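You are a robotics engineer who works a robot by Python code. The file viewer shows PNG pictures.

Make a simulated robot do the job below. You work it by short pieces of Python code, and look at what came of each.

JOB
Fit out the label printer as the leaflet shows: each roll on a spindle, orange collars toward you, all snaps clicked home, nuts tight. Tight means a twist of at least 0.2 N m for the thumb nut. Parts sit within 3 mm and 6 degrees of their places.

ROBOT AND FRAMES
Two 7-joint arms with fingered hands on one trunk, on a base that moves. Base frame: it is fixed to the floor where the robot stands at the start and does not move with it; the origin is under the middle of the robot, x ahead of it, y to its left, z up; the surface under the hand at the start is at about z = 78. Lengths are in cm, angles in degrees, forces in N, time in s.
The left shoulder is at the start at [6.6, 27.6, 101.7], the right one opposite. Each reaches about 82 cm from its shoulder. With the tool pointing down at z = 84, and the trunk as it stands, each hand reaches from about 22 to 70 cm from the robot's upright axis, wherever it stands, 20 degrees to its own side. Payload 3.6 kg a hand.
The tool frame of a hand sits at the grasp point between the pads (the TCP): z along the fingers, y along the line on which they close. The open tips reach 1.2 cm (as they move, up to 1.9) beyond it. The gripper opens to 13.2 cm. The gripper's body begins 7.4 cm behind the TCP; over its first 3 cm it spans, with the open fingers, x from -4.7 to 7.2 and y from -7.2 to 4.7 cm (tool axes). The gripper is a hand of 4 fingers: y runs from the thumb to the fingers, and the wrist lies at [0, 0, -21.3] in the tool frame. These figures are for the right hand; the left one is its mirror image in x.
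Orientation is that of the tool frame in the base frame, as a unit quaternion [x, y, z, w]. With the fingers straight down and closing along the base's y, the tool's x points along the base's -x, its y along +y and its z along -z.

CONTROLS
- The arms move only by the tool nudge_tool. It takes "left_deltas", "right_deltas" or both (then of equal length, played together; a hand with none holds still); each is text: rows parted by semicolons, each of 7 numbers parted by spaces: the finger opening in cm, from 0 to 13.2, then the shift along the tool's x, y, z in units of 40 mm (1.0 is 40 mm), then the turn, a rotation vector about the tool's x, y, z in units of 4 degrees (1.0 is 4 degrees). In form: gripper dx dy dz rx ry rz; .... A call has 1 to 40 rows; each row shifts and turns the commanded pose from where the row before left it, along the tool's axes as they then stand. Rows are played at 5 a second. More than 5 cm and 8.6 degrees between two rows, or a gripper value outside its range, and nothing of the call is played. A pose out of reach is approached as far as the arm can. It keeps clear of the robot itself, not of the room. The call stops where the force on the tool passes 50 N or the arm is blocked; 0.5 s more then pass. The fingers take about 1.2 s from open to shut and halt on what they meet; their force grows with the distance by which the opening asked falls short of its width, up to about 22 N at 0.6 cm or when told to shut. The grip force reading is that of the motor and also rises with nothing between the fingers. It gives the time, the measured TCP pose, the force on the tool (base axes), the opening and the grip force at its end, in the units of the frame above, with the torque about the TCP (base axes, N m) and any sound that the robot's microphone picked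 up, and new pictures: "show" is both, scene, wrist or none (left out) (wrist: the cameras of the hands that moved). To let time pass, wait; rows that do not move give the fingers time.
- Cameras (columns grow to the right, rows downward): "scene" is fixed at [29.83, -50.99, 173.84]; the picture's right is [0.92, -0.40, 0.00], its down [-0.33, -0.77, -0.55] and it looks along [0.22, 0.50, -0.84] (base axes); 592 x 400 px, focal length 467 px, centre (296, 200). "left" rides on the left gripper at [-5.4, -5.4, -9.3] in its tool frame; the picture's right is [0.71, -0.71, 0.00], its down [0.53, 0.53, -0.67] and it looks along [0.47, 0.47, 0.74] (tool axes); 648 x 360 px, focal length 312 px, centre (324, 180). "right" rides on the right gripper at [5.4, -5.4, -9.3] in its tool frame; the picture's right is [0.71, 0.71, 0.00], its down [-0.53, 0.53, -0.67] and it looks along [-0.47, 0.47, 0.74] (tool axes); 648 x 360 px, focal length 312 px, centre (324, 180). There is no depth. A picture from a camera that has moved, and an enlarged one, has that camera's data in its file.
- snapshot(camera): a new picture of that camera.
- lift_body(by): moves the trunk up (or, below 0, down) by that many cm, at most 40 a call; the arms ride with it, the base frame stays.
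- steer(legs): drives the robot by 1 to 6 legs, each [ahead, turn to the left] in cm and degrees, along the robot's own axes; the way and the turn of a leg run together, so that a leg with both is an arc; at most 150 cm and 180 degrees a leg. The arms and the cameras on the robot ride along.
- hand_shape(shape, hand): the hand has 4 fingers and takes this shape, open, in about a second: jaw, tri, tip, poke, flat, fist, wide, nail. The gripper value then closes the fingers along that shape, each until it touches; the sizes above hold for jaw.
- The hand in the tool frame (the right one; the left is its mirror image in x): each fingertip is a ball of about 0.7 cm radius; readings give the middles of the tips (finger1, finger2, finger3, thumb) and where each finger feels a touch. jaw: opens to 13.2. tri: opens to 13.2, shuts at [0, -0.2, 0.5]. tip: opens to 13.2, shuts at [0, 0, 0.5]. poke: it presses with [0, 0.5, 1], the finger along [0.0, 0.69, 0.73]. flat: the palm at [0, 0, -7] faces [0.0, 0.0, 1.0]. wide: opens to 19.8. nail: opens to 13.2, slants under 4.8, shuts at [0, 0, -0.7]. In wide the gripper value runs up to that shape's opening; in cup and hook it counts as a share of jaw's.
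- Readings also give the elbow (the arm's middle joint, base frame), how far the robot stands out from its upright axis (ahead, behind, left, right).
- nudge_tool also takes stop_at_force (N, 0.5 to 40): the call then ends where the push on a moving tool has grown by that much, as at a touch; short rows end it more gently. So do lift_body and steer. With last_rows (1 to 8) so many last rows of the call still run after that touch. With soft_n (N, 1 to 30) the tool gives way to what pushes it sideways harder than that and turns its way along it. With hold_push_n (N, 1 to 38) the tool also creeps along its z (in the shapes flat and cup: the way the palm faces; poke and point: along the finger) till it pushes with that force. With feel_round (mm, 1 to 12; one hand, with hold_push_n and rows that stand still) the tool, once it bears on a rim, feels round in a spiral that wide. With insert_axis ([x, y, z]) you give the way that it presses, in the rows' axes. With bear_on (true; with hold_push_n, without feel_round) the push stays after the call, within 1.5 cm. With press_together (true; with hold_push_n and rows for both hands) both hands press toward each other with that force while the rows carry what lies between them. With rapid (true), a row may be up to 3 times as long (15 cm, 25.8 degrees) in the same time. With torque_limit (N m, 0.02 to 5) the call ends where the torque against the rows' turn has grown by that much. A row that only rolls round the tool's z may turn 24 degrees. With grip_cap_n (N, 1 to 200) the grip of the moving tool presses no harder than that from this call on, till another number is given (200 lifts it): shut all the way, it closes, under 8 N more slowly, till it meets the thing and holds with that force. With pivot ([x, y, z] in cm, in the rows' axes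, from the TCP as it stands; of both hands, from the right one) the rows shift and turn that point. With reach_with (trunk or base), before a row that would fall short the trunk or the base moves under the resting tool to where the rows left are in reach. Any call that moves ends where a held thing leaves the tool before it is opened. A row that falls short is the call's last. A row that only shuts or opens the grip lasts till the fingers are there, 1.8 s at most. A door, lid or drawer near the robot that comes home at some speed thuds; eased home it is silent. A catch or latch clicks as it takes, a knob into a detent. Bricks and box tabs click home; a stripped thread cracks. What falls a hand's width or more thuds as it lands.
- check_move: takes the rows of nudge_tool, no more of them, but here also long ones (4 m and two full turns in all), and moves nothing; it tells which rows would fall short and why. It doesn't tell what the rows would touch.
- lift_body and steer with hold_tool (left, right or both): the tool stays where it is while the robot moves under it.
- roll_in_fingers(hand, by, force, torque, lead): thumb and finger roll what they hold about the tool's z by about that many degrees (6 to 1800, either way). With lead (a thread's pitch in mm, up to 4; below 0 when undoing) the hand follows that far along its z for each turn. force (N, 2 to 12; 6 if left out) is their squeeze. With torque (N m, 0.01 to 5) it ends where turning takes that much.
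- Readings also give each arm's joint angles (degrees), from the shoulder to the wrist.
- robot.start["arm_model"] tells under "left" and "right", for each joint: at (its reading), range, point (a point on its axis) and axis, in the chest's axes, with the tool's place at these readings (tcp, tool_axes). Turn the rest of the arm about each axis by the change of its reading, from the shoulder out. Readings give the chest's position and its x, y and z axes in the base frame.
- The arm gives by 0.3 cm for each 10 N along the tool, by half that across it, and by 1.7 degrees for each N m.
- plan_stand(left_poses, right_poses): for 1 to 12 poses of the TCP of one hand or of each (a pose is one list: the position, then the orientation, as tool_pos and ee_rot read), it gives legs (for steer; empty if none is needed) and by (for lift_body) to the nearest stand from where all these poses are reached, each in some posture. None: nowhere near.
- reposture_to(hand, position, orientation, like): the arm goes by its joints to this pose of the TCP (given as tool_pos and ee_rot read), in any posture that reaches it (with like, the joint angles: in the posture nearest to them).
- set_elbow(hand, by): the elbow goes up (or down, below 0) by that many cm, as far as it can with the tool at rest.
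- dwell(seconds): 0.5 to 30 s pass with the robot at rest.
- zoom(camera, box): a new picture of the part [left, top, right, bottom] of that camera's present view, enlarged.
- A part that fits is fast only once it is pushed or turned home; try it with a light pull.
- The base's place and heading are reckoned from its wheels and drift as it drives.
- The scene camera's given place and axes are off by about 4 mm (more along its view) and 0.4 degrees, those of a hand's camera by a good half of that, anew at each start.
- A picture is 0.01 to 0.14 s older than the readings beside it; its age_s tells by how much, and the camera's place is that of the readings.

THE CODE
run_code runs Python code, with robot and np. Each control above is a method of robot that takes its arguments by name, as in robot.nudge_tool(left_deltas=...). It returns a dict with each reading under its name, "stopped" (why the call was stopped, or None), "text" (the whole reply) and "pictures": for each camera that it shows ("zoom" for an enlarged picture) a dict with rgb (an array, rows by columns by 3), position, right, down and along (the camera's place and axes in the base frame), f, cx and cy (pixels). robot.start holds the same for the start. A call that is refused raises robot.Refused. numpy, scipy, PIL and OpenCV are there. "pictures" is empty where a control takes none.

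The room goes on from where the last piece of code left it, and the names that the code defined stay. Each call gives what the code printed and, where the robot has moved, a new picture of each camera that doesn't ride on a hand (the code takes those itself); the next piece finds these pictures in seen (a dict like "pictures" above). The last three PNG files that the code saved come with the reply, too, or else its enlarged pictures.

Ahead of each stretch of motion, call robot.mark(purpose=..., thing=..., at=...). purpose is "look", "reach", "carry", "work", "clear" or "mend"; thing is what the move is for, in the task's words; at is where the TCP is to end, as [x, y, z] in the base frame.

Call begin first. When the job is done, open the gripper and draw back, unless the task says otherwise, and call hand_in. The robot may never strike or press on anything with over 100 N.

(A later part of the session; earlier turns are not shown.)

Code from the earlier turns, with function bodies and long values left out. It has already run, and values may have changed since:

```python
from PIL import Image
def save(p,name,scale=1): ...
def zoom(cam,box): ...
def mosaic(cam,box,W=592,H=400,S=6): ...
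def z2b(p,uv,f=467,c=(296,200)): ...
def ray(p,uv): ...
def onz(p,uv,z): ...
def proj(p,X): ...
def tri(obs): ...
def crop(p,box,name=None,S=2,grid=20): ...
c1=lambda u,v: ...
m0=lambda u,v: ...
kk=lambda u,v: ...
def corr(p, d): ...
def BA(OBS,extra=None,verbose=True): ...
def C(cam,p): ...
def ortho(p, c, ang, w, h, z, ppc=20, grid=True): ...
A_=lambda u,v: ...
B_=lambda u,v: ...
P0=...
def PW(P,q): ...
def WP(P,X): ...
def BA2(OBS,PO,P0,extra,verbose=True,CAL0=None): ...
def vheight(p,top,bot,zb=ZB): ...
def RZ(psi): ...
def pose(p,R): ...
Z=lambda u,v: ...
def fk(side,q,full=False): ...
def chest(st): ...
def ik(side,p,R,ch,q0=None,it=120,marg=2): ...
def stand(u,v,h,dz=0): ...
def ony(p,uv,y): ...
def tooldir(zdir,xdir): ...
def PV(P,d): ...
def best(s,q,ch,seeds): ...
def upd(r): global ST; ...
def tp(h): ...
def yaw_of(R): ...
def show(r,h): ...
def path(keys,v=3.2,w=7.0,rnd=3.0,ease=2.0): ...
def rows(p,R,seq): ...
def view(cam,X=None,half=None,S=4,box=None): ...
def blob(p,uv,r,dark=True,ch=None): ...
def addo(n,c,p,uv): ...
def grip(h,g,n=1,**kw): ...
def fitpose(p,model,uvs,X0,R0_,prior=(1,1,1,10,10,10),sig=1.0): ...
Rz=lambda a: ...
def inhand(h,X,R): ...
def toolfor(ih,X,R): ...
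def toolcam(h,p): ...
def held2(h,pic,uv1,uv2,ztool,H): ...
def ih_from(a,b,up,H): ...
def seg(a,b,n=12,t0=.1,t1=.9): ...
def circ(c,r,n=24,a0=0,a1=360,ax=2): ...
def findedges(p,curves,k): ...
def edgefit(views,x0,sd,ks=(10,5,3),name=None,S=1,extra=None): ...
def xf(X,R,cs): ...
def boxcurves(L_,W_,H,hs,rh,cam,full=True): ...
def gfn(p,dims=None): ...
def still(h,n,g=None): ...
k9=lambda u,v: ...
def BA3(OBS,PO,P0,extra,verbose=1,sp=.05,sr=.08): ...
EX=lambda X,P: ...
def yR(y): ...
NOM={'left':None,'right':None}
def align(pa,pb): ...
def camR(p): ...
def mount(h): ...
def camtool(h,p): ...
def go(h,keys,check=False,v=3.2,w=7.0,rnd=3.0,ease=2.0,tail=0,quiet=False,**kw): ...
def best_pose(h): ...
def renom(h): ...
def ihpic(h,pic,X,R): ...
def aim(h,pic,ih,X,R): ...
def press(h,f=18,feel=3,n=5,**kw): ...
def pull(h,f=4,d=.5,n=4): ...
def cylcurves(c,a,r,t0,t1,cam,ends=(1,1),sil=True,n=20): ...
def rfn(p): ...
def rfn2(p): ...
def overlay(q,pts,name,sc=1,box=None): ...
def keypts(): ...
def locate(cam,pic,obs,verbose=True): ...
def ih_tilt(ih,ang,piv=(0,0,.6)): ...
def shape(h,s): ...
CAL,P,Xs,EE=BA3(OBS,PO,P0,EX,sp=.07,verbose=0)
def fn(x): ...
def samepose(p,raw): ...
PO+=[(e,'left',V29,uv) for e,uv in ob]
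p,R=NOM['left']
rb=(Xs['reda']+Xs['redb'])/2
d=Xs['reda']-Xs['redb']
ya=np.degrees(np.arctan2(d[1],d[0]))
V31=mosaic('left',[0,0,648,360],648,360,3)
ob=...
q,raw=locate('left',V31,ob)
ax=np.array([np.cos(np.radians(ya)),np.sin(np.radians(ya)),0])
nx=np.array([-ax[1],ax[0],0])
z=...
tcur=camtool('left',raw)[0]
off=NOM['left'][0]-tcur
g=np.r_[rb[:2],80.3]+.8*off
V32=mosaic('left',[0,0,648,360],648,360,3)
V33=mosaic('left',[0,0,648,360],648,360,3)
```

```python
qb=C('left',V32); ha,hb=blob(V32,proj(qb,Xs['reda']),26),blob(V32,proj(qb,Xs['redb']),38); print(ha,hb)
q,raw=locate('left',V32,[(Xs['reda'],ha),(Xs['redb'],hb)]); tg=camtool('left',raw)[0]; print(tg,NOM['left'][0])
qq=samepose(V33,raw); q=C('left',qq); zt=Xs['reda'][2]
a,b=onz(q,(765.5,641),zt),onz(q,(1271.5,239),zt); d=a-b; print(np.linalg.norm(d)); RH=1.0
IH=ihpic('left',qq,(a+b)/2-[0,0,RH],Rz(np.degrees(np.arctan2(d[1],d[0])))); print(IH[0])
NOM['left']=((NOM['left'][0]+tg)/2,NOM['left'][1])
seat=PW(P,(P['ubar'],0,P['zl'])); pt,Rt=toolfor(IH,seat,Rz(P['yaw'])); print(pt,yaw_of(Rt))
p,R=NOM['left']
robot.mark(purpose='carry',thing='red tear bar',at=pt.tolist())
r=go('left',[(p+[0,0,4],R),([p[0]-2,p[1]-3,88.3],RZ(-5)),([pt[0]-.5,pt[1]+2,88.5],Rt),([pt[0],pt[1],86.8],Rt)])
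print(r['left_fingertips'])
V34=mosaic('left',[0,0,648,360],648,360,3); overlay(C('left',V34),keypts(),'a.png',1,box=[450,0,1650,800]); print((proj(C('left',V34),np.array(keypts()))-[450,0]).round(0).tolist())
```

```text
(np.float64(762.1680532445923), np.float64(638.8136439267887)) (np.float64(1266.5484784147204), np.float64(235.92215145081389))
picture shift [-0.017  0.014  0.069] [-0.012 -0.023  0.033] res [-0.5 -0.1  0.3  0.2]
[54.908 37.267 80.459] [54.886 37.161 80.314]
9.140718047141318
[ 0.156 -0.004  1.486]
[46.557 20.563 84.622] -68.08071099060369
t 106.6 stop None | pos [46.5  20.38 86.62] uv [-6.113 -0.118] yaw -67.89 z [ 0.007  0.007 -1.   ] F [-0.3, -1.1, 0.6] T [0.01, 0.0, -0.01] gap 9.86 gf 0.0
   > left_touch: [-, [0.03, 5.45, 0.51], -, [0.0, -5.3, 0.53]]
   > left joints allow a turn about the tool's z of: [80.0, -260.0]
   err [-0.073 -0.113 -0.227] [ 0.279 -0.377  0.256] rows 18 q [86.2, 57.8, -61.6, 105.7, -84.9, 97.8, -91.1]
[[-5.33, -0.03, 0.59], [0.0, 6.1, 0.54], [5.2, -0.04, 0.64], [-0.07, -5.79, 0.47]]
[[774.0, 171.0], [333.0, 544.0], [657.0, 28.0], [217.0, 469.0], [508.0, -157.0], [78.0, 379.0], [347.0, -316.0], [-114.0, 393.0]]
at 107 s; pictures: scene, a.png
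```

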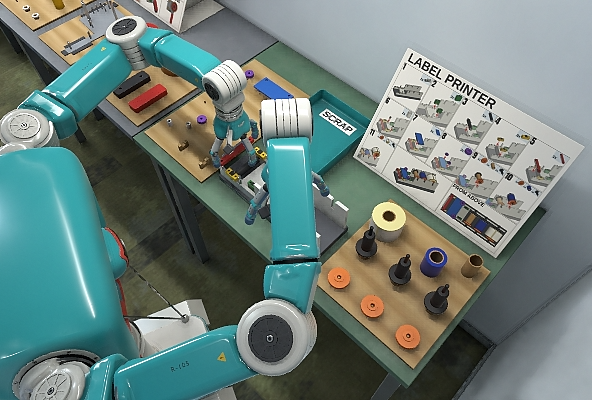

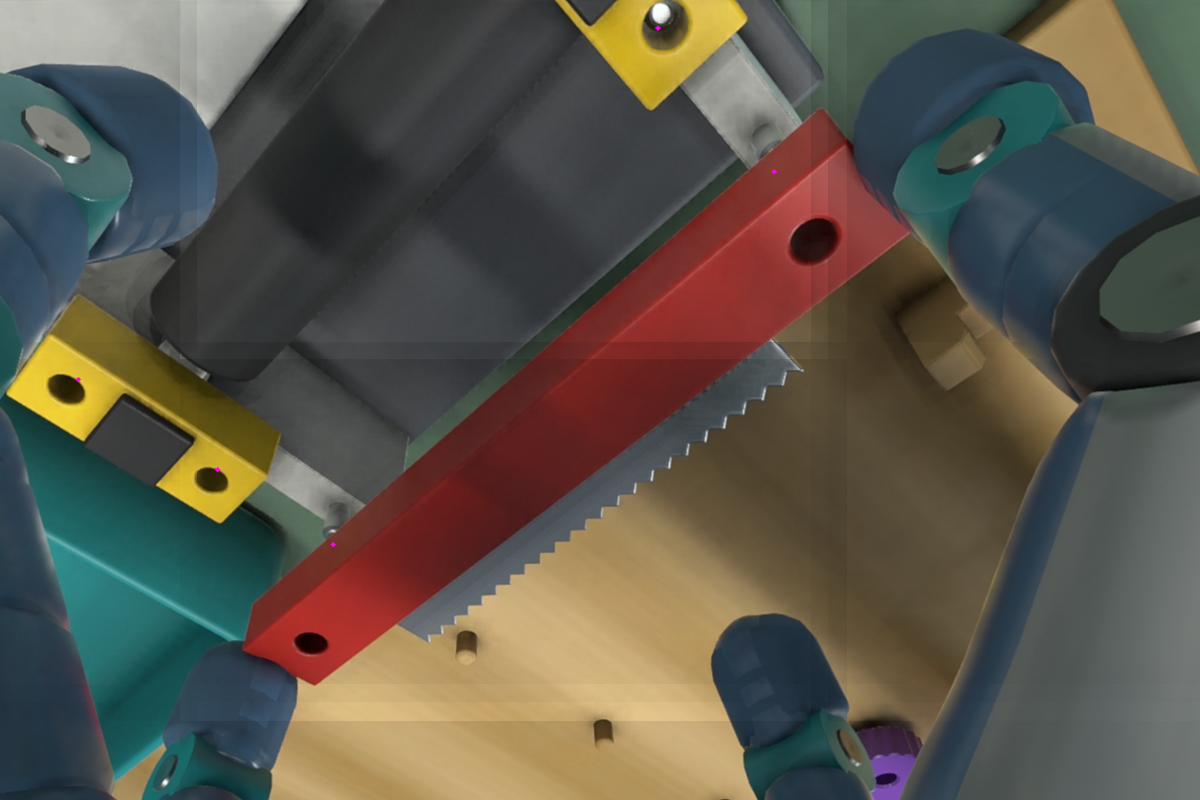

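```python
o=lambda u,v:(u+450,v)
P['yH']=P0['yH']=1.2
ob=[('(uc1,w,zl+yH)',blob(V34,o(211,480),24)),('(uc2,w,zl+yH)',blob(V34,o(66,389),26)),('(uc1,-w,zl+yH)',o(665,25)),('(ubar,w,zpin)',o(331,536)),('(ubar,-w,zl)',o(765,137))]
q,raw=locate('left',V34,ob); PO+=[(e,'left',V34,uv) for e,uv in ob[:3]]
tc,Rc=camtool('left',raw); ha,hb=blob(V34,o(311,643),25),blob(V34,o(814,241),37); print(ha,hb)
qt=dict(q); Ri=Rc.inv(); qt['position']=Ri.apply(q['position']-tc)
for k_ in('right','down','along'): qt[k_]=Ri.apply(q[k_])
zt=IH[0][2]-RH; a,b=onz(qt,ha,zt),onz(qt,hb,zt); print(a,b,np.linalg.norm(a-b))
IH=ih_from(a,b,IH[1].apply([0,0,1]),RH); print(IH[0])
pt,Rt=aim('left',raw,IH,seat,Rz(P['yaw'])); print(pt,yaw_of(Rt),NOM['left'][0]-tc)
```

```text
picture shift [0.068 0.11  0.068] [-0.031 -0.008  0.037] res [-0.8  0.2 -0.1 -0.5 -0.3 -0.1  2.  -0.3  0.3  1.2]
(np.float64(760.9396709323584), np.float64(642.7422303473492)) (np.float64(1263.937820878494), np.float64(240.90473474044495))
[0.124 4.644 0.486] [ 0.127 -4.503  0.486] 9.147430869651128
[0.123 0.069 1.486]
[46.472 20.462 84.755] -68.1339603964446 [-0.004 -0.104  0.133]
at 107 s; pictures: none, as the robot has not moved
```

```python
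robot.mark(purpose='carry',thing='red tear bar',at=pt.tolist())
r=go('left',[(pt+[0,0,1.3],Rt),(pt+[0,0,.9],Rt),(pt+[0,0,-.3],Rt)],v=.3,ease=1,rnd=0,stop_at_force=4); print(NOM['left'][0]-pt,r['left_fingertips'])
z=view('scene',PW(P,(-6,0,83)),(49,33),S=6); save(z,'b.png',1.5)
V35=view('left',box=[150,0,550,270],S=3); q=C('left',V35); overlay(q,[PW(P,(P['ubar']+du,v,P['zl']+dz)) for v in(-5.35,5.35) for du,dz in((.7,0),(.7,1),(-.7,1))]+[PW(P,(P[u],P['w'],P['zl']+1.2)) for u in('uc1','uc2')],'a.png')
```

```text
t 108.8 stop None | pos [46.44 20.46 84.42] uv [-6.209 -0.144] yaw -68.40 z [-0.001 -0.002 -1.   ] F [-1.0, -0.6, 1.9] T [-0.05, 0.01, -0.02] gap 9.86 gf 0.2
   > left_touch: [-, [0.03, 5.45, 0.48], -, [0.06, -5.39, 0.35]]
   > left joints allow a turn about the tool's z of: [80.0, -260.0]
   err [-0.025  0.015  0.002] [-0.257  0.075 -0.16 ] rows 9 q [83.9, 57.4, -62.4, 106.1, -86.6, 95.7, -91.8]
[-0.008  0.005 -0.299] [[-5.33, -0.03, 0.59], [0.0, 6.1, 0.54], [5.2, -0.04, 0.64], [-0.07, -5.79, 0.47]]
at 109 s; pictures: scene, b.png, a.png
```

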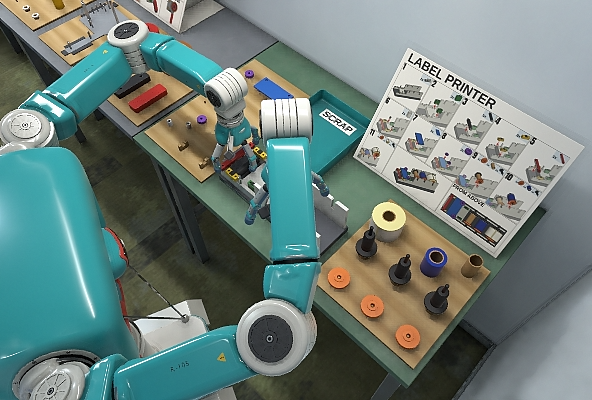

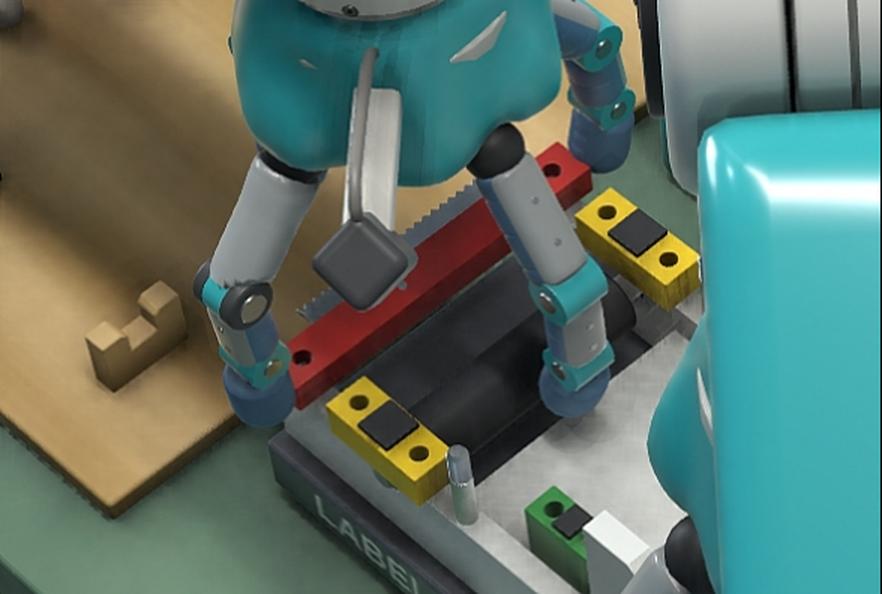

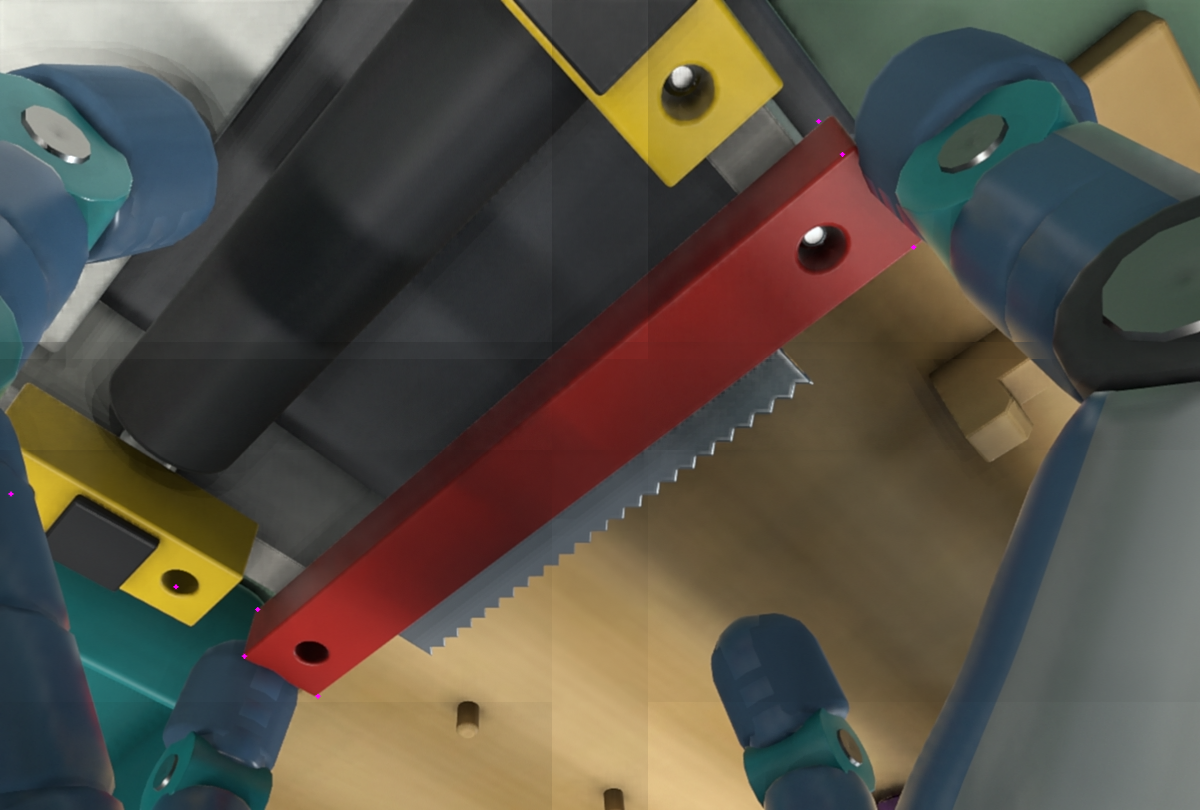

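```python
p,R=NOM['left']; Rt=RZ(P['yaw']-90)
near=PW(P,(P['ubar'],-P['w']+.15,86.1)); far=PW(P,(P['ubar'],P['w']-.15,86.1))
robot.mark(purpose='work',thing='red tear bar',at=(near-[0,0,.7]).tolist())
r=grip('left',11.6,grip_cap_n=16)
r=go('left',[(p+[0,0,2],R,11.6),(near+[0,0,.3],Rt,0)],v=1.3,tail=2)
def poke(h,f,d=1.9,v=.35):
    p,R=NOM[h]; r=go(h,[(p+R.apply([0,0,d]),R)],v=v,ease=1,stop_at_force=f)
    if not r['stopped']: NOM[h]=(p+R.apply([0,0,d]),R)
    return r
r=poke('left',22,2.2)
z=view('scene',PW(P,(-6,0,83)),(49,33),S=6); save(z,'b.png',1.5)
```

```text
t 110.0 stop None | pos [46.41 20.49 84.21] uv [-6.248 -0.161] yaw -68.40 z [-0.001 -0.002 -1.   ] F [0.3, -0.6, 0.0] T [0.02, -0.01, 0.0] gap 11.45 gf 0.1
   > left_mean force: [-0.35, 0.01, 0.71]
   > right_mean force: [0.08, 0.11, 0.07]
   > left joints allow a turn about the tool's z of: [80.0, -260.0]
   tips [[-6.49, -0.09, 0.46], [-0.02, 6.51, 0.49], [6.5, -0.06, 0.53], [-0.07, -6.5, 0.55]]
t 112.4 stop None | pos [42.44 18.98 86.12] uv [-6.324 -4.408] yaw -68.40 z [-0.001 -0.002 -1.   ] F [-0.1, 0.0, -0.3] T [-0.04, -0.01, -0.01] gap 4.53 gf 0.1
   > left_mean force: [-0.13, -0.13, 0.16]
   > right_mean force: [0.06, -0.02, 0.15]
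   > left joints allow a turn about the tool's z of: [90.0, -260.0]
   err [ 0.065 -0.042 -0.229] [-0.044  0.015 -0.196] rows 9 q [85.4, 58.6, -60.5, 114.6, -83.3, 97.2, -83.5]
t 114.6 stop stopped in row 8 (left hand): the force on the tool changed by as much as was asked; the commanded pose now lies on the row's line, as far along as the tool got | pos [42.63 18.98 85.27] uv [-6.254 -4.231] yaw -68.08 z [ 0.012  0.004 -1.   ] F [0.0, 0.5, 4.8] T [0.03, -0.01, -0.02] gap 0.0 gf 3.4
   > left joints allow a turn about the tool's z of: [80.0, -250.0]
   > heard: snap
   > stopped in row 8 (left hand): the force on the tool changed by as much as was asked; the commanded pose now lies on the row's line, as far along as the tool got
   err [0.183 0.006 1.202] [ 0.24  -0.647  0.218] rows 8 q [84.5, 58.3, -61.0, 115.0, -85.0, 96.6, -83.2]
at 115 s; pictures: scene, b.png
```

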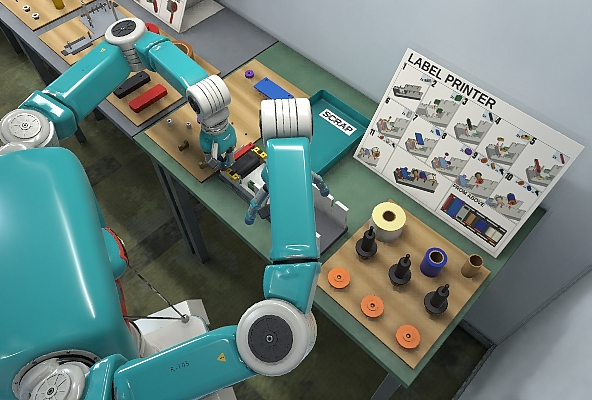

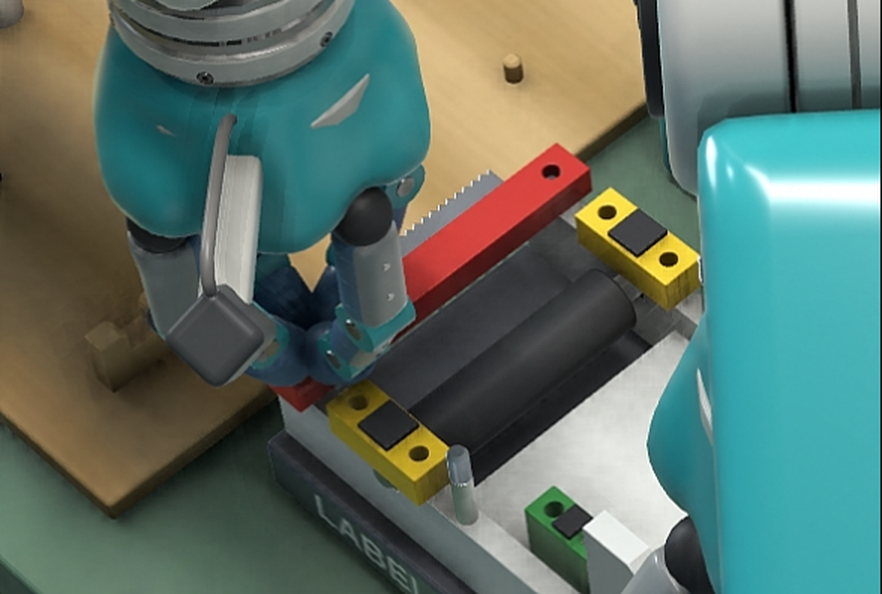

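```python
p,R=NOM['left']
robot.mark(purpose='work',thing='red tear bar',at=(far-[0,0,.7]).tolist())
r=go('left',[(p+[0,0,1.2],Rt),(far+[0,0,.5],Rt),(far,Rt)],v=2.2,rnd=1)
r=poke('left',22,2.0)
z=view('scene',PW(P,(-6,0,83)),(49,33),S=6); save(z,'b.png',1.5)
```

```text
t 116.5 stop None | pos [50.28 22.27 86.  ] uv [-6.46   4.094] yaw -68.14 z [-0.006 -0.001 -1.   ] F [-0.4, 0.2, 0.5] T [0.01, 0.02, -0.01] gap 0.0 gf 16.1
   > left joints allow a turn about the tool's z of: [70.0, -270.0]
   err [-0.204 -0.004 -0.103] [0.012 0.321 0.018] rows 7 q [85.4, 56.4, -61.5, 95.8, -86.6, 98.1, -100.4]
t 118.5 stop stopped in row 7 (left hand): the force on the tool changed by as much as was asked; the commanded pose now lies on the row's line, as far along as the tool got | pos [50.52 22.29 85.31] uv [-6.39   4.324] yaw -67.98 z [-0.001  0.003 -1.   ] F [0.0, 0.2, 2.6] T [-0.02, 0.0, 0.02] gap 0.0 gf 15.9
   > left joints allow a turn about the tool's z of: [70.0, -270.0]
   > stopped in row 7 (left hand): the force on the tool changed by as much as was asked; the commanded pose now lies on the row's line, as far along as the tool got
   err [ 0.097 -0.047  1.309] [ 0.131 -0.18   0.129] rows 7 q [84.9, 56.1, -61.8, 95.8, -87.4, 97.5, -100.3]
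at 118 s; pictures: scene, b.png
```

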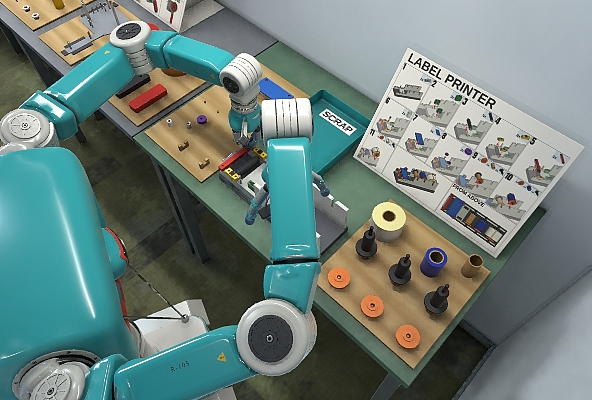

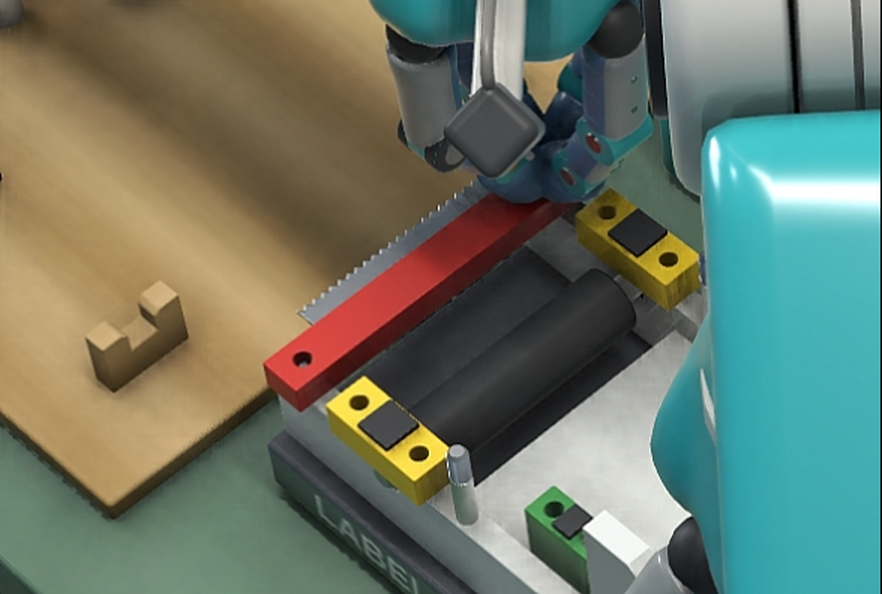

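```python
p,R=NOM['left']; s1=Xs['sp1']
robot.mark(purpose='reach',thing='first spacer',at=s1.tolist())
r=go('left',[(p+[0,0,2.5],R,0.3),([43,33,87.5],RZ(-48),2.6),([s1[0],s1[1],85.5],RZ(-37),2.6),([s1[0],s1[1],83.6],RZ(-37),2.6)],grip_cap_n=22)
V36=view('left',box=[200,40,450,260],S=4); q=C('left',V36); overlay(q,[Xs['sp1'],Xs['sp2'],Xs['nut1']],'a.png'); print(proj(q,np.array([Xs['sp1'],Xs['sp2'],Xs['nut1']])))
```

```text
t 120.8 stop None | pos [38.99 39.3  83.36] uv [-26.469  -0.048] yaw -37.56 z [-0.01  -0.005 -1.   ] F [-0.5, -0.6, -0.2] T [0.02, -0.01, 0.02] gap 2.71 gf 0.1
   > left joints allow a turn about the tool's z of: [80.0, -250.0]
   err [-0.11   0.159 -0.177] [-0.275  0.542 -0.549] rows 10 q [66.0, 94.0, -55.6, 120.3, -80.3, 86.0, -83.9]
[[477.599 316.786]
 [786.256 548.636]
 [135.506 310.28 ]]
at 121 s; pictures: scene, a.png
```

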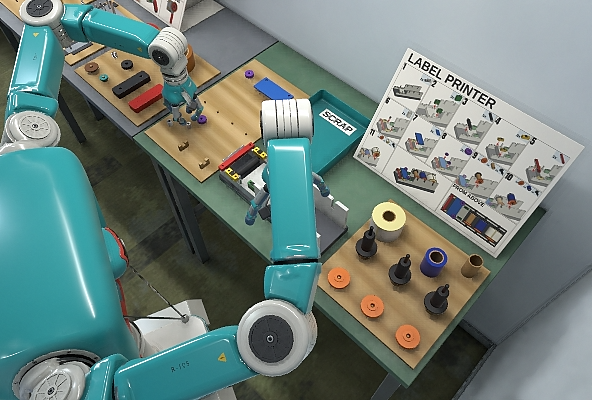

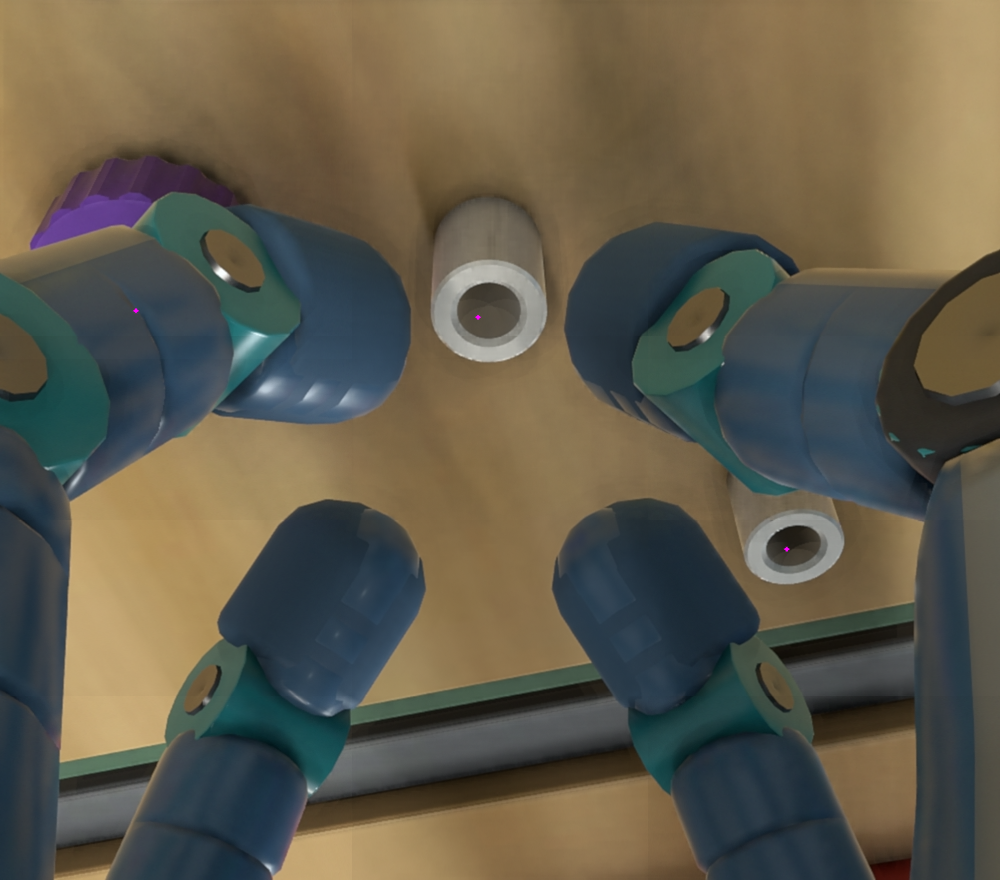

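```python
q,raw=locate('left',V36,[(Xs['sp1'],(488.5,311)),(Xs['sp2'],(793,546))]); addo('sp1','left',V36,(488.5,311)); addo('sp2','left',V36,(793,546))
tcur=camtool('left',raw)[0]; off=NOM['left'][0]-tcur; print(off)
g=np.r_[onz(q,(488.5,311),s1[2])[:2],80.68]+.8*off
r=go('left',[(g,RZ(-37),2.5)],v=1.3)
V37=view('left',box=[260,120,390,230],S=5)
r=grip('left',0,1,grip_cap_n=8)
V38=view('left',box=[260,120,390,230],S=5); Image.fromarray(np.hstack([V37['rgb'],V38['rgb']])).save('a.png')
```

```text
picture shift [0.097 0.047 0.035] [-0.009 -0.006 -0.057] res [-1.1  0.9  0.9 -0.8]
[-0.058 -0.157 -0.028]
t 122.4 stop None | pos [38.99 38.98 80.71] uv [-26.172  -0.167] yaw -36.83 z [-0.004 -0.001 -1.   ] F [-0.5, 0.8, 0.5] T [0.01, -0.02, -0.01] gap 2.71 gf 0.0
   > left joints allow a turn about the tool's z of: [90.0, -250.0]
   err [-0.06  -0.002 -0.019] [-0.045  0.253  0.117] rows 5 q [63.2, 92.5, -57.1, 121.3, -84.2, 82.7, -82.1]
t 123.7 stop None | pos [38.99 38.99 80.72] uv [-26.181  -0.164] yaw -36.83 z [-0.004 -0.001 -1.   ] F [-0.4, 0.2, 0.5] T [0.01, 0.01, -0.02] gap 0.87 gf 5.7
   > left_mean force: [0.04, -0.28, 0.36]
   > left_touch: [[-0.54, 0.05, 0.56], [-0.02, 0.7, 0.47], [0.6, -0.04, 0.53], [0.07, -0.47, 0.49]]
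   > right_mean force: [0.1, -0.21, -0.15]
   > left joints allow a turn about the tool's z of: [90.0, -250.0]
   tips [[-1.05, 0.03, 0.49], [-0.05, 1.15, 0.53], [1.09, 0.01, 0.55], [-0.04, -1.1, 0.42]]
at 124 s; pictures: scene, a.png
```

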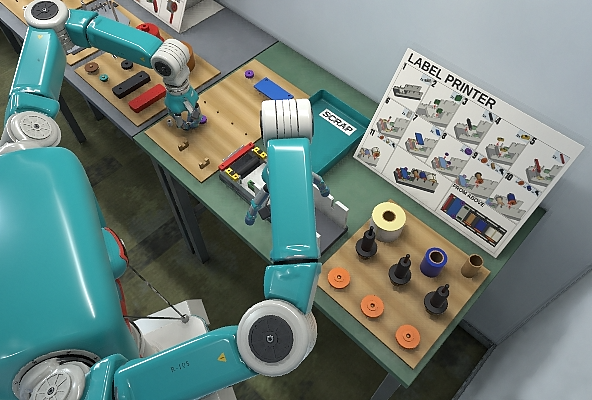

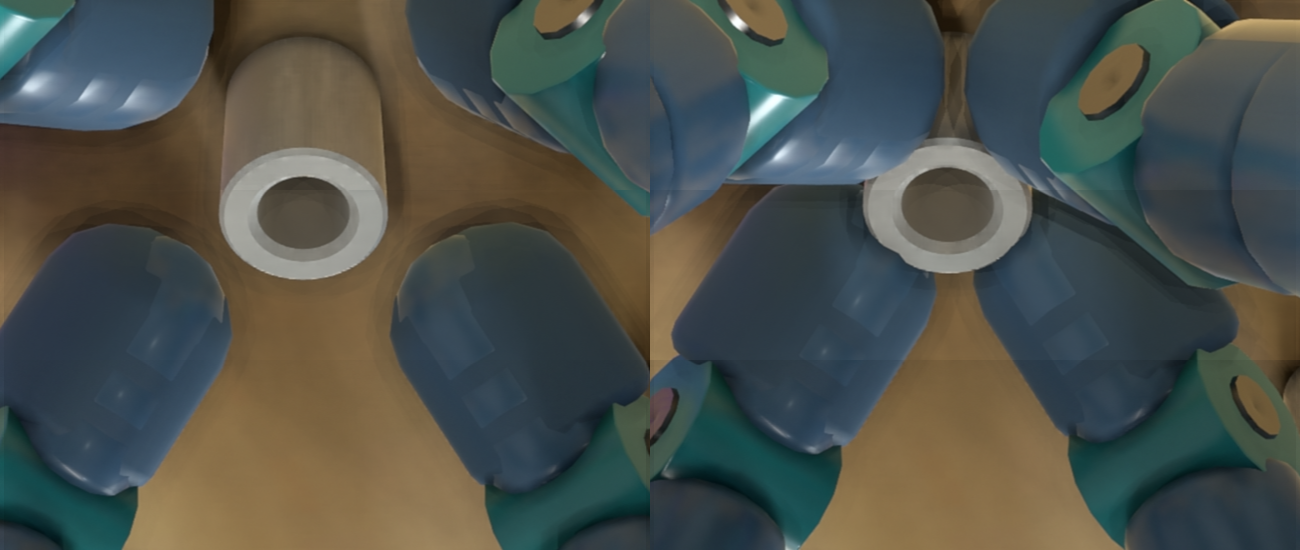

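```python
q,raw=locate('left',V37,[(Xs['sp1'],(303,214.5))]); tg=camtool('left',raw)[0]; print(tg)
qq=samepose(V38,raw); q=C('left',qq); X=onz(q,(297.5,206.5),s1[2]); SH=1.6
IH=ihpic('left',qq,X-[0,0,SH],Rz(0)); print(IH[0])
NOM['left']=((NOM['left'][0]+tg)/2,NOM['left'][1])
seat=PW(P,(0,P['w'],P['zl'])); pt,Rt=toolfor(IH,seat,Rz(37+P['yaw']-45)); print(pt,yaw_of(Rt))
p,R=NOM['left']
robot.mark(purpose='carry',thing='first spacer',at=(pt+[0,0,.8]).tolist())
r=go('left',[(p+[0,0,4],R),([p[0]+4,p[1]-6,89.5],R),([pt[0]-.7,pt[1]+1.5,90.8],Rt),([pt[0],pt[1],90.3],Rt)])
def feats():
    d={'stud+':'(0,w,zstud)','stud-':'(0,-w,zstud)'}
    for s,n in((1,'+'),(-1,'-')):
        d['cap1'+n]='(uc1,%d*w,zl+yH)'%s; d['cap2'+n]='(uc2,%d*w,zl+yH)'%s; d['g1'+n]='(ug1,%d*vg,zp+gH)'%s; d['g2'+n]='(ug2,%d*vg,zp+gH)'%s; d['bar'+n]='(ubar,%d*w,zl+1.0)'%s
    return d
def showfeats(cam,pic,name='a.png',sc=1):
    q=C(cam,pic); F=feats(); W=np.array([PW(P,eval(e,{},P)) for e in F.values()]); overlay(q,W,name,sc); H,Wd=pic['rgb'].shape[:2]
    print({k:u.round(0).tolist() for k,u in zip(F,proj(q,W)) if 0<u[0]<Wd and 0<u[1]<H}); return dict(zip(F,proj(q,W)))
V39=view('left',box=[150,0,500,280],S=3); pr=showfeats('left',V39)
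```

```text
picture shift [0.074 0.079 0.057] [-0.024 -0.023 -0.001] res [-0.1  0.1]
[39.056 39.186 80.628]
[-0.127  0.005  1.659]
[52.993 16.49  84.795] -23.09994595910466
t 126.8 stop None | pos [52.99 16.41 90.25] uv [-0.013  4.428] yaw -23.07 z [-0.003 -0.004 -1.   ] F [-0.2, 0.2, -1.0] T [0.05, 0.02, 0.0] gap 0.71 gf 7.1
   > left_touch: [[-0.73, -0.01, 0.48], [-0.03, 0.68, 0.49], [0.53, 0.05, 0.44], [-0.02, -0.5, 0.54]]
   > left joints allow a turn about the tool's z of: [110.0, -230.0]
   err [ 0.045 -0.064  0.011] [-0.117 -0.076  0.024] rows 13 q [93.3, 45.6, -61.6, 83.4, -86.0, 102.1, -55.0]
{'stud+': [514.0, 322.0], 'cap1+': [515.0, 463.0], 'cap2+': [514.0, 360.0], 'g1+': [584.0, 143.0], 'g2+': [588.0, 46.0], 'bar+': [516.0, 540.0], 'cap1-': [960.0, 459.0], 'cap2-': [999.0, 357.0], 'g1-': [1018.0, 141.0], 'bar-': [924.0, 537.0]}
at 127 s; pictures: scene, a.png
```

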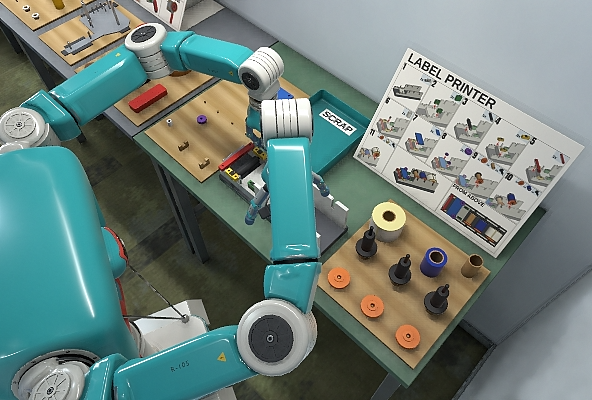

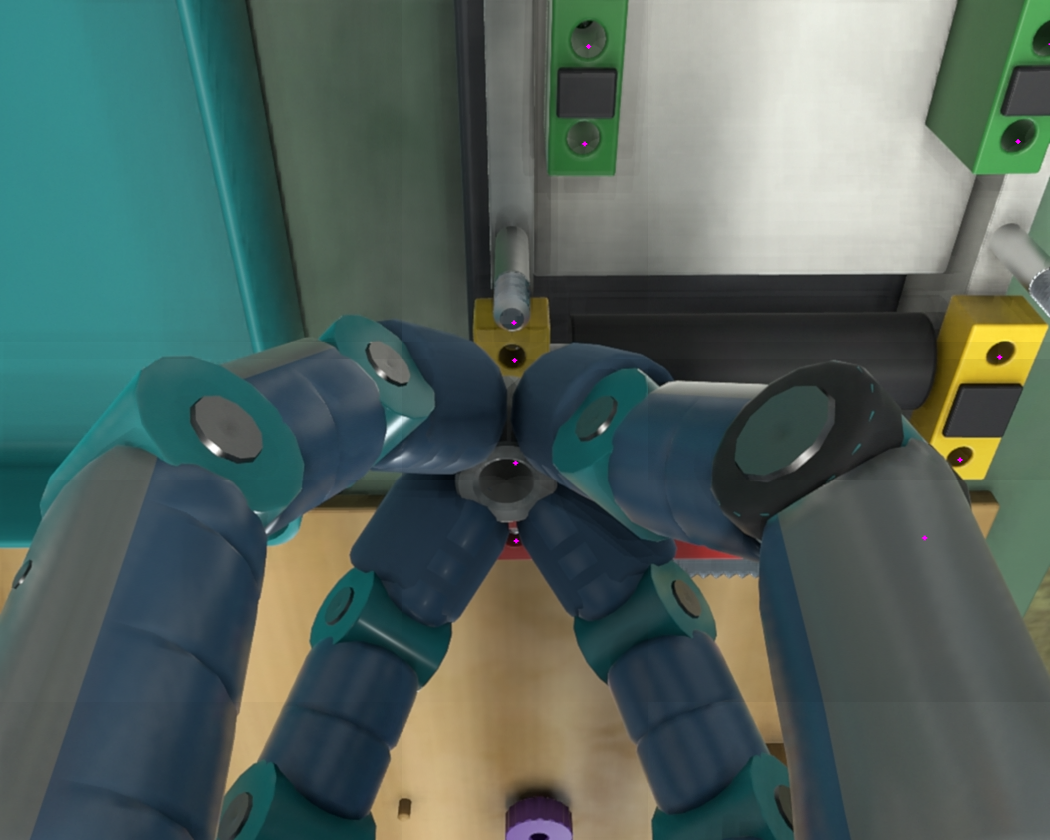

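```python
F=feats()
ob=[(F[k],uv) for k,uv in {'stud+':(512,318.5),'cap2+':(512,356),'g1+':(583,137.5),'g2+':(588,39),'g1-':(1018,136),'cap2-':(1000,353),'cap1-':(961,455)}.items()]
q,raw=locate('left',V39,ob); PO+=[(e,'left',V39,uv) for e,uv in ob]
pt,Rt=aim('left',raw,(IH[0]+[-.015,.01,0],IH[1]),seat,Rz(37+P['yaw']-45)); print(pt)
r=go('left',[(pt+[0,0,3.3],Rt)],v=1.3,quiet=True)
r=go('left',[(pt+[0,0,.85],Rt)],v=.45,ease=1,stop_at_force=3); print(NOM['left'][0]-pt)
V40=view('left',box=[240,100,410,230],S=5); save(V40,'a.png')
```

```text
picture shift [-0.046  0.067 -0.016] [-0.036  0.007  0.009] res [ 0.2 -0.6  0.8 -0.   0.1  0.3 -0.7  0.5  0.4 -0.4 -0.1 -0.2 -0.7  0.9]
[52.945 16.444 84.737]
t 130.0 stop None | pos [52.89 16.3  85.62] uv [0.052 4.294] yaw -23.18 z [-0.01  0.   -1.  ] F [1.4, -0.6, 0.5] T [-0.03, 0.03, 0.0] gap 0.79 gf 6.3
   > left_touch: [[-0.69, 0.01, 0.45], [-0.01, 0.7, 0.51], [0.44, -0.03, 0.51], [-0.01, -0.48, 0.42]]
   > left joints allow a turn about the tool's z of: [110.0, -220.0]
   err [-0.034 -0.042  0.096] [ 0.079  0.342 -0.033] rows 7 q [88.9, 45.0, -63.5, 85.3, -88.9, 98.1, -54.5]
[-0.01  -0.013  0.879]
at 130 s; pictures: scene, a.png
```

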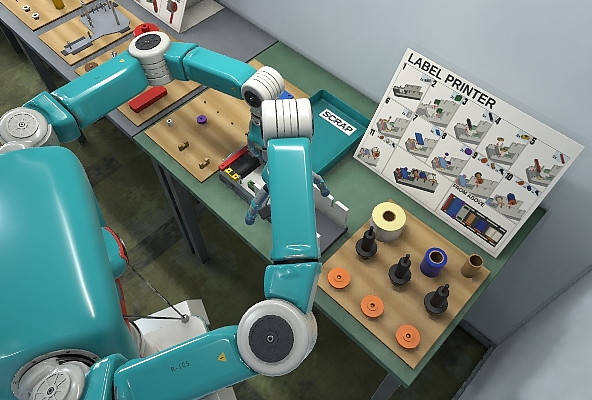

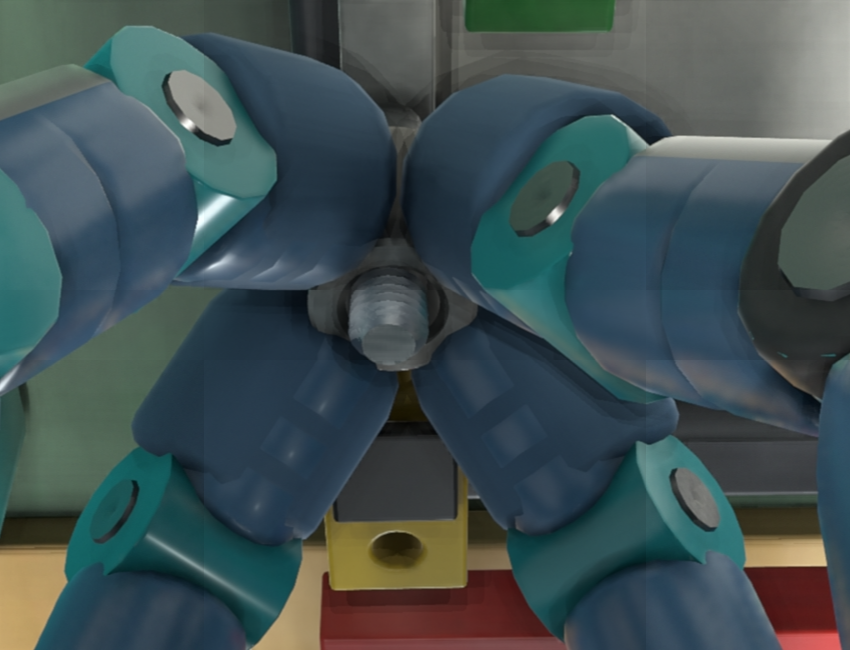

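```python
p,R=NOM['left']
robot.mark(purpose='clear',thing='first spacer',at=(p+[0,0,3]).tolist())
r=grip('left',1.9)
V41=view('left',box=[240,100,410,230],S=4); save(V41,'b.png')
s2=Xs['sp2']
robot.mark(purpose='reach',thing='second spacer',at=s2.tolist())
r=go('left',[(p+[0,0,3.5],R,2.0),([42,33,88.5],R,2.6),([s2[0],s2[1],86],R,2.6),([s2[0],s2[1],83.6],R,2.6)])
V42=view('left',box=[200,40,450,260],S=4); q=C('left',V42); overlay(q,[Xs['sp2'],Xs['bc'],Xs['tc']],'a.png',.8); print(proj(q,np.array([Xs['sp2'],Xs['bc']])))
```

```text
t 131.3 stop None | pos [52.86 16.32 85.62] uv [0.022 4.274] yaw -23.18 z [-0.01  0.   -1.  ] F [-0.6, 0.5, 0.1] T [-0.04, -0.01, 0.01] gap 1.8 gf 0.0
   > left_mean force: [0.54, -0.22, -0.02]
   > right_mean force: [0.11, 0.09, -0.07]
   > left joints allow a turn about the tool's z of: [110.0, -220.0]
   tips [[-1.58, 0.1, 0.51], [0.04, 1.56, 0.53], [1.57, 0.01, 0.55], [0.01, -1.6, 0.49]]
t 134.6 stop None | pos [34.67 42.14 83.52] uv [-30.712  -3.001] yaw -23.21 z [-0.01  0.   -1.  ] F [-0.1, 0.2, -0.4] T [0.02, 0.06, 0.0] gap 2.46 gf 0.1
   > left joints allow a turn about the tool's z of: [90.0, -240.0]
   err [-0.053  0.035 -0.071] [ 0.04   0.131 -0.014] rows 14 q [59.4, 105.6, -53.6, 126.9, -77.4, 79.9, -74.3]
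[[481.385 322.268]
 [947.356 450.17 ]]
at 135 s; pictures: scene, b.png, a.png
```

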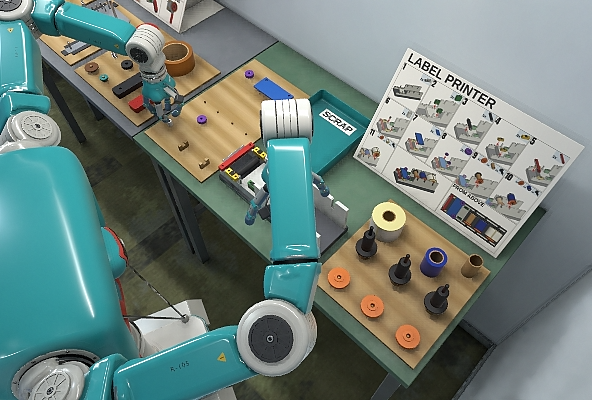

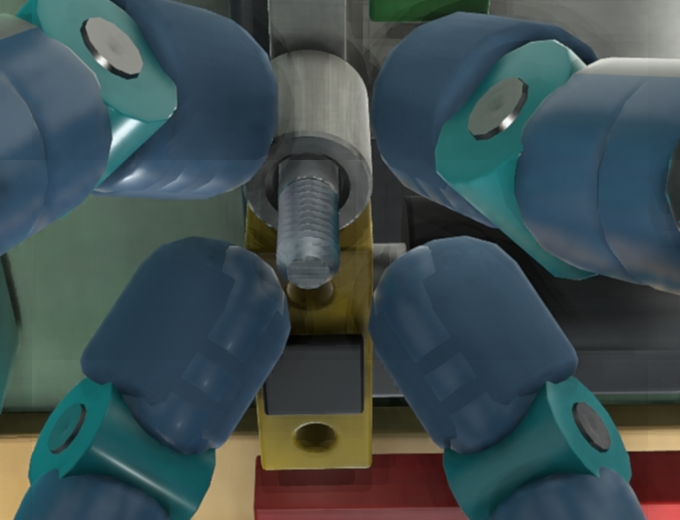

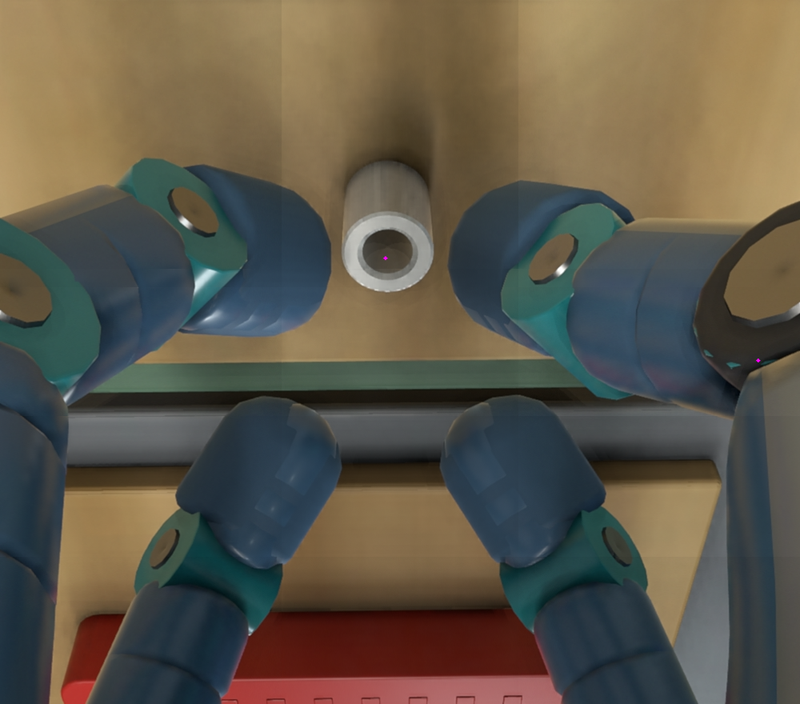

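```python
q,raw=locate('left',V42,[(Xs['sp2'],(485,315))])
tcur=camtool('left',raw)[0]; off=NOM['left'][0]-tcur; print(off); R=NOM['left'][1]; R=RZ(-23.15)
g=np.r_[onz(q,(485,315),s2[2])[:2],80.68]+.8*off
r=go('left',[(g,R,2.4)],v=1.3)
V43=view('left',box=[260,120,390,230],S=5)
r=grip('left',0,1,grip_cap_n=8)
V44=view('left',box=[260,120,390,230],S=5); Image.fromarray(np.hstack([V43['rgb'],V44['rgb']])).save('b.png')
seat=PW(P,(0,-P['w'],P['zl'])); pt=seat-R.apply(IH[0]); p,_=NOM['left']
robot.mark(purpose='carry',thing='second spacer',at=(pt+[0,0,.8]).tolist())
r=go('left',[(p+[0,0,4],R),([p[0]+2,p[1]-7,89],R),([pt[0]-.6,pt[1]+1.5,90.8],R),([pt[0],pt[1],90.3],R)])
V45=view('left',box=[150,0,500,280],S=3); pr=showfeats('left',V45)
```

```text
picture shift [0.011 0.068 0.04 ] [-0.027 -0.016 -0.003] res [-0.1  0.2]
[ 0.044 -0.135 -0.003]
t 135.9 stop None | pos [34.66 41.86 80.66] uv [-30.456  -3.115] yaw -23.18 z [-0.002  0.002 -1.   ] F [-0.2, 0.5, 0.0] T [-0.03, -0.01, 0.04] gap 2.35 gf 0.0
   > left joints allow a turn about the tool's z of: [100.0, -240.0]
   err [-0.036 -0.09  -0.017] [ 0.139 -0.019 -0.034] rows 5 q [56.4, 103.8, -55.4, 127.8, -82.1, 76.1, -72.6]
t 137.0 stop None | pos [34.66 41.88 80.69] uv [-30.475  -3.107] yaw -23.07 z [-0.002  0.002 -1.   ] F [0.3, 0.2, 0.2] T [-0.02, -0.04, 0.03] gap 0.63 gf 7.8
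   > left_mean force: [-0.05, -0.04, 0.29]
   > left_touch: [[-0.54, 0.03, 0.57], [0.08, 0.59, 0.58], [0.73, 0.04, 0.6], [0.05, -0.67, 0.45]]
   > right_mean force: [-0.14, -0.07, 0.03]
   > left joints allow a turn about the tool's z of: [100.0, -240.0]
   tips [[-0.96, -0.01, 0.69], [-0.1, 0.98, 0.57], [1.12, 0.03, 0.63], [-0.02, -1.02, 0.46]]
t 140.3 stop None | pos [44.51 13.   90.42] uv [-0.003 -4.712] yaw -23.18 z [ 0.005  0.003 -1.   ] F [-0.3, -1.3, 0.6] T [0.0, 0.0, -0.03] gap 0.74 gf 8.0
   > left_touch: [[-0.57, -0.06, 0.51], [0.01, 0.49, 0.5], [0.59, -0.03, 0.53], [-0.05, -0.58, 0.43]]
   > left joints allow a turn about the tool's z of: [130.0, -210.0]
   err [-0.025 -0.089  0.163] [ 0.129 -0.284  0.014] rows 14 q [95.3, 48.4, -61.6, 103.5, -80.1, 100.7, -36.2]
{'stud-': [509.0, 317.0], 'cap1+': [69.0, 458.0], 'cap2+': [28.0, 356.0], 'g1+': [5.0, 141.0], 'bar+': [106.0, 536.0], 'cap1-': [512.0, 457.0], 'cap2-': [511.0, 355.0], 'g1-': [436.0, 140.0], 'g2-': [430.0, 42.0], 'bar-': [513.0, 535.0]}
at 140 s; pictures: scene, b.png, a.png
```

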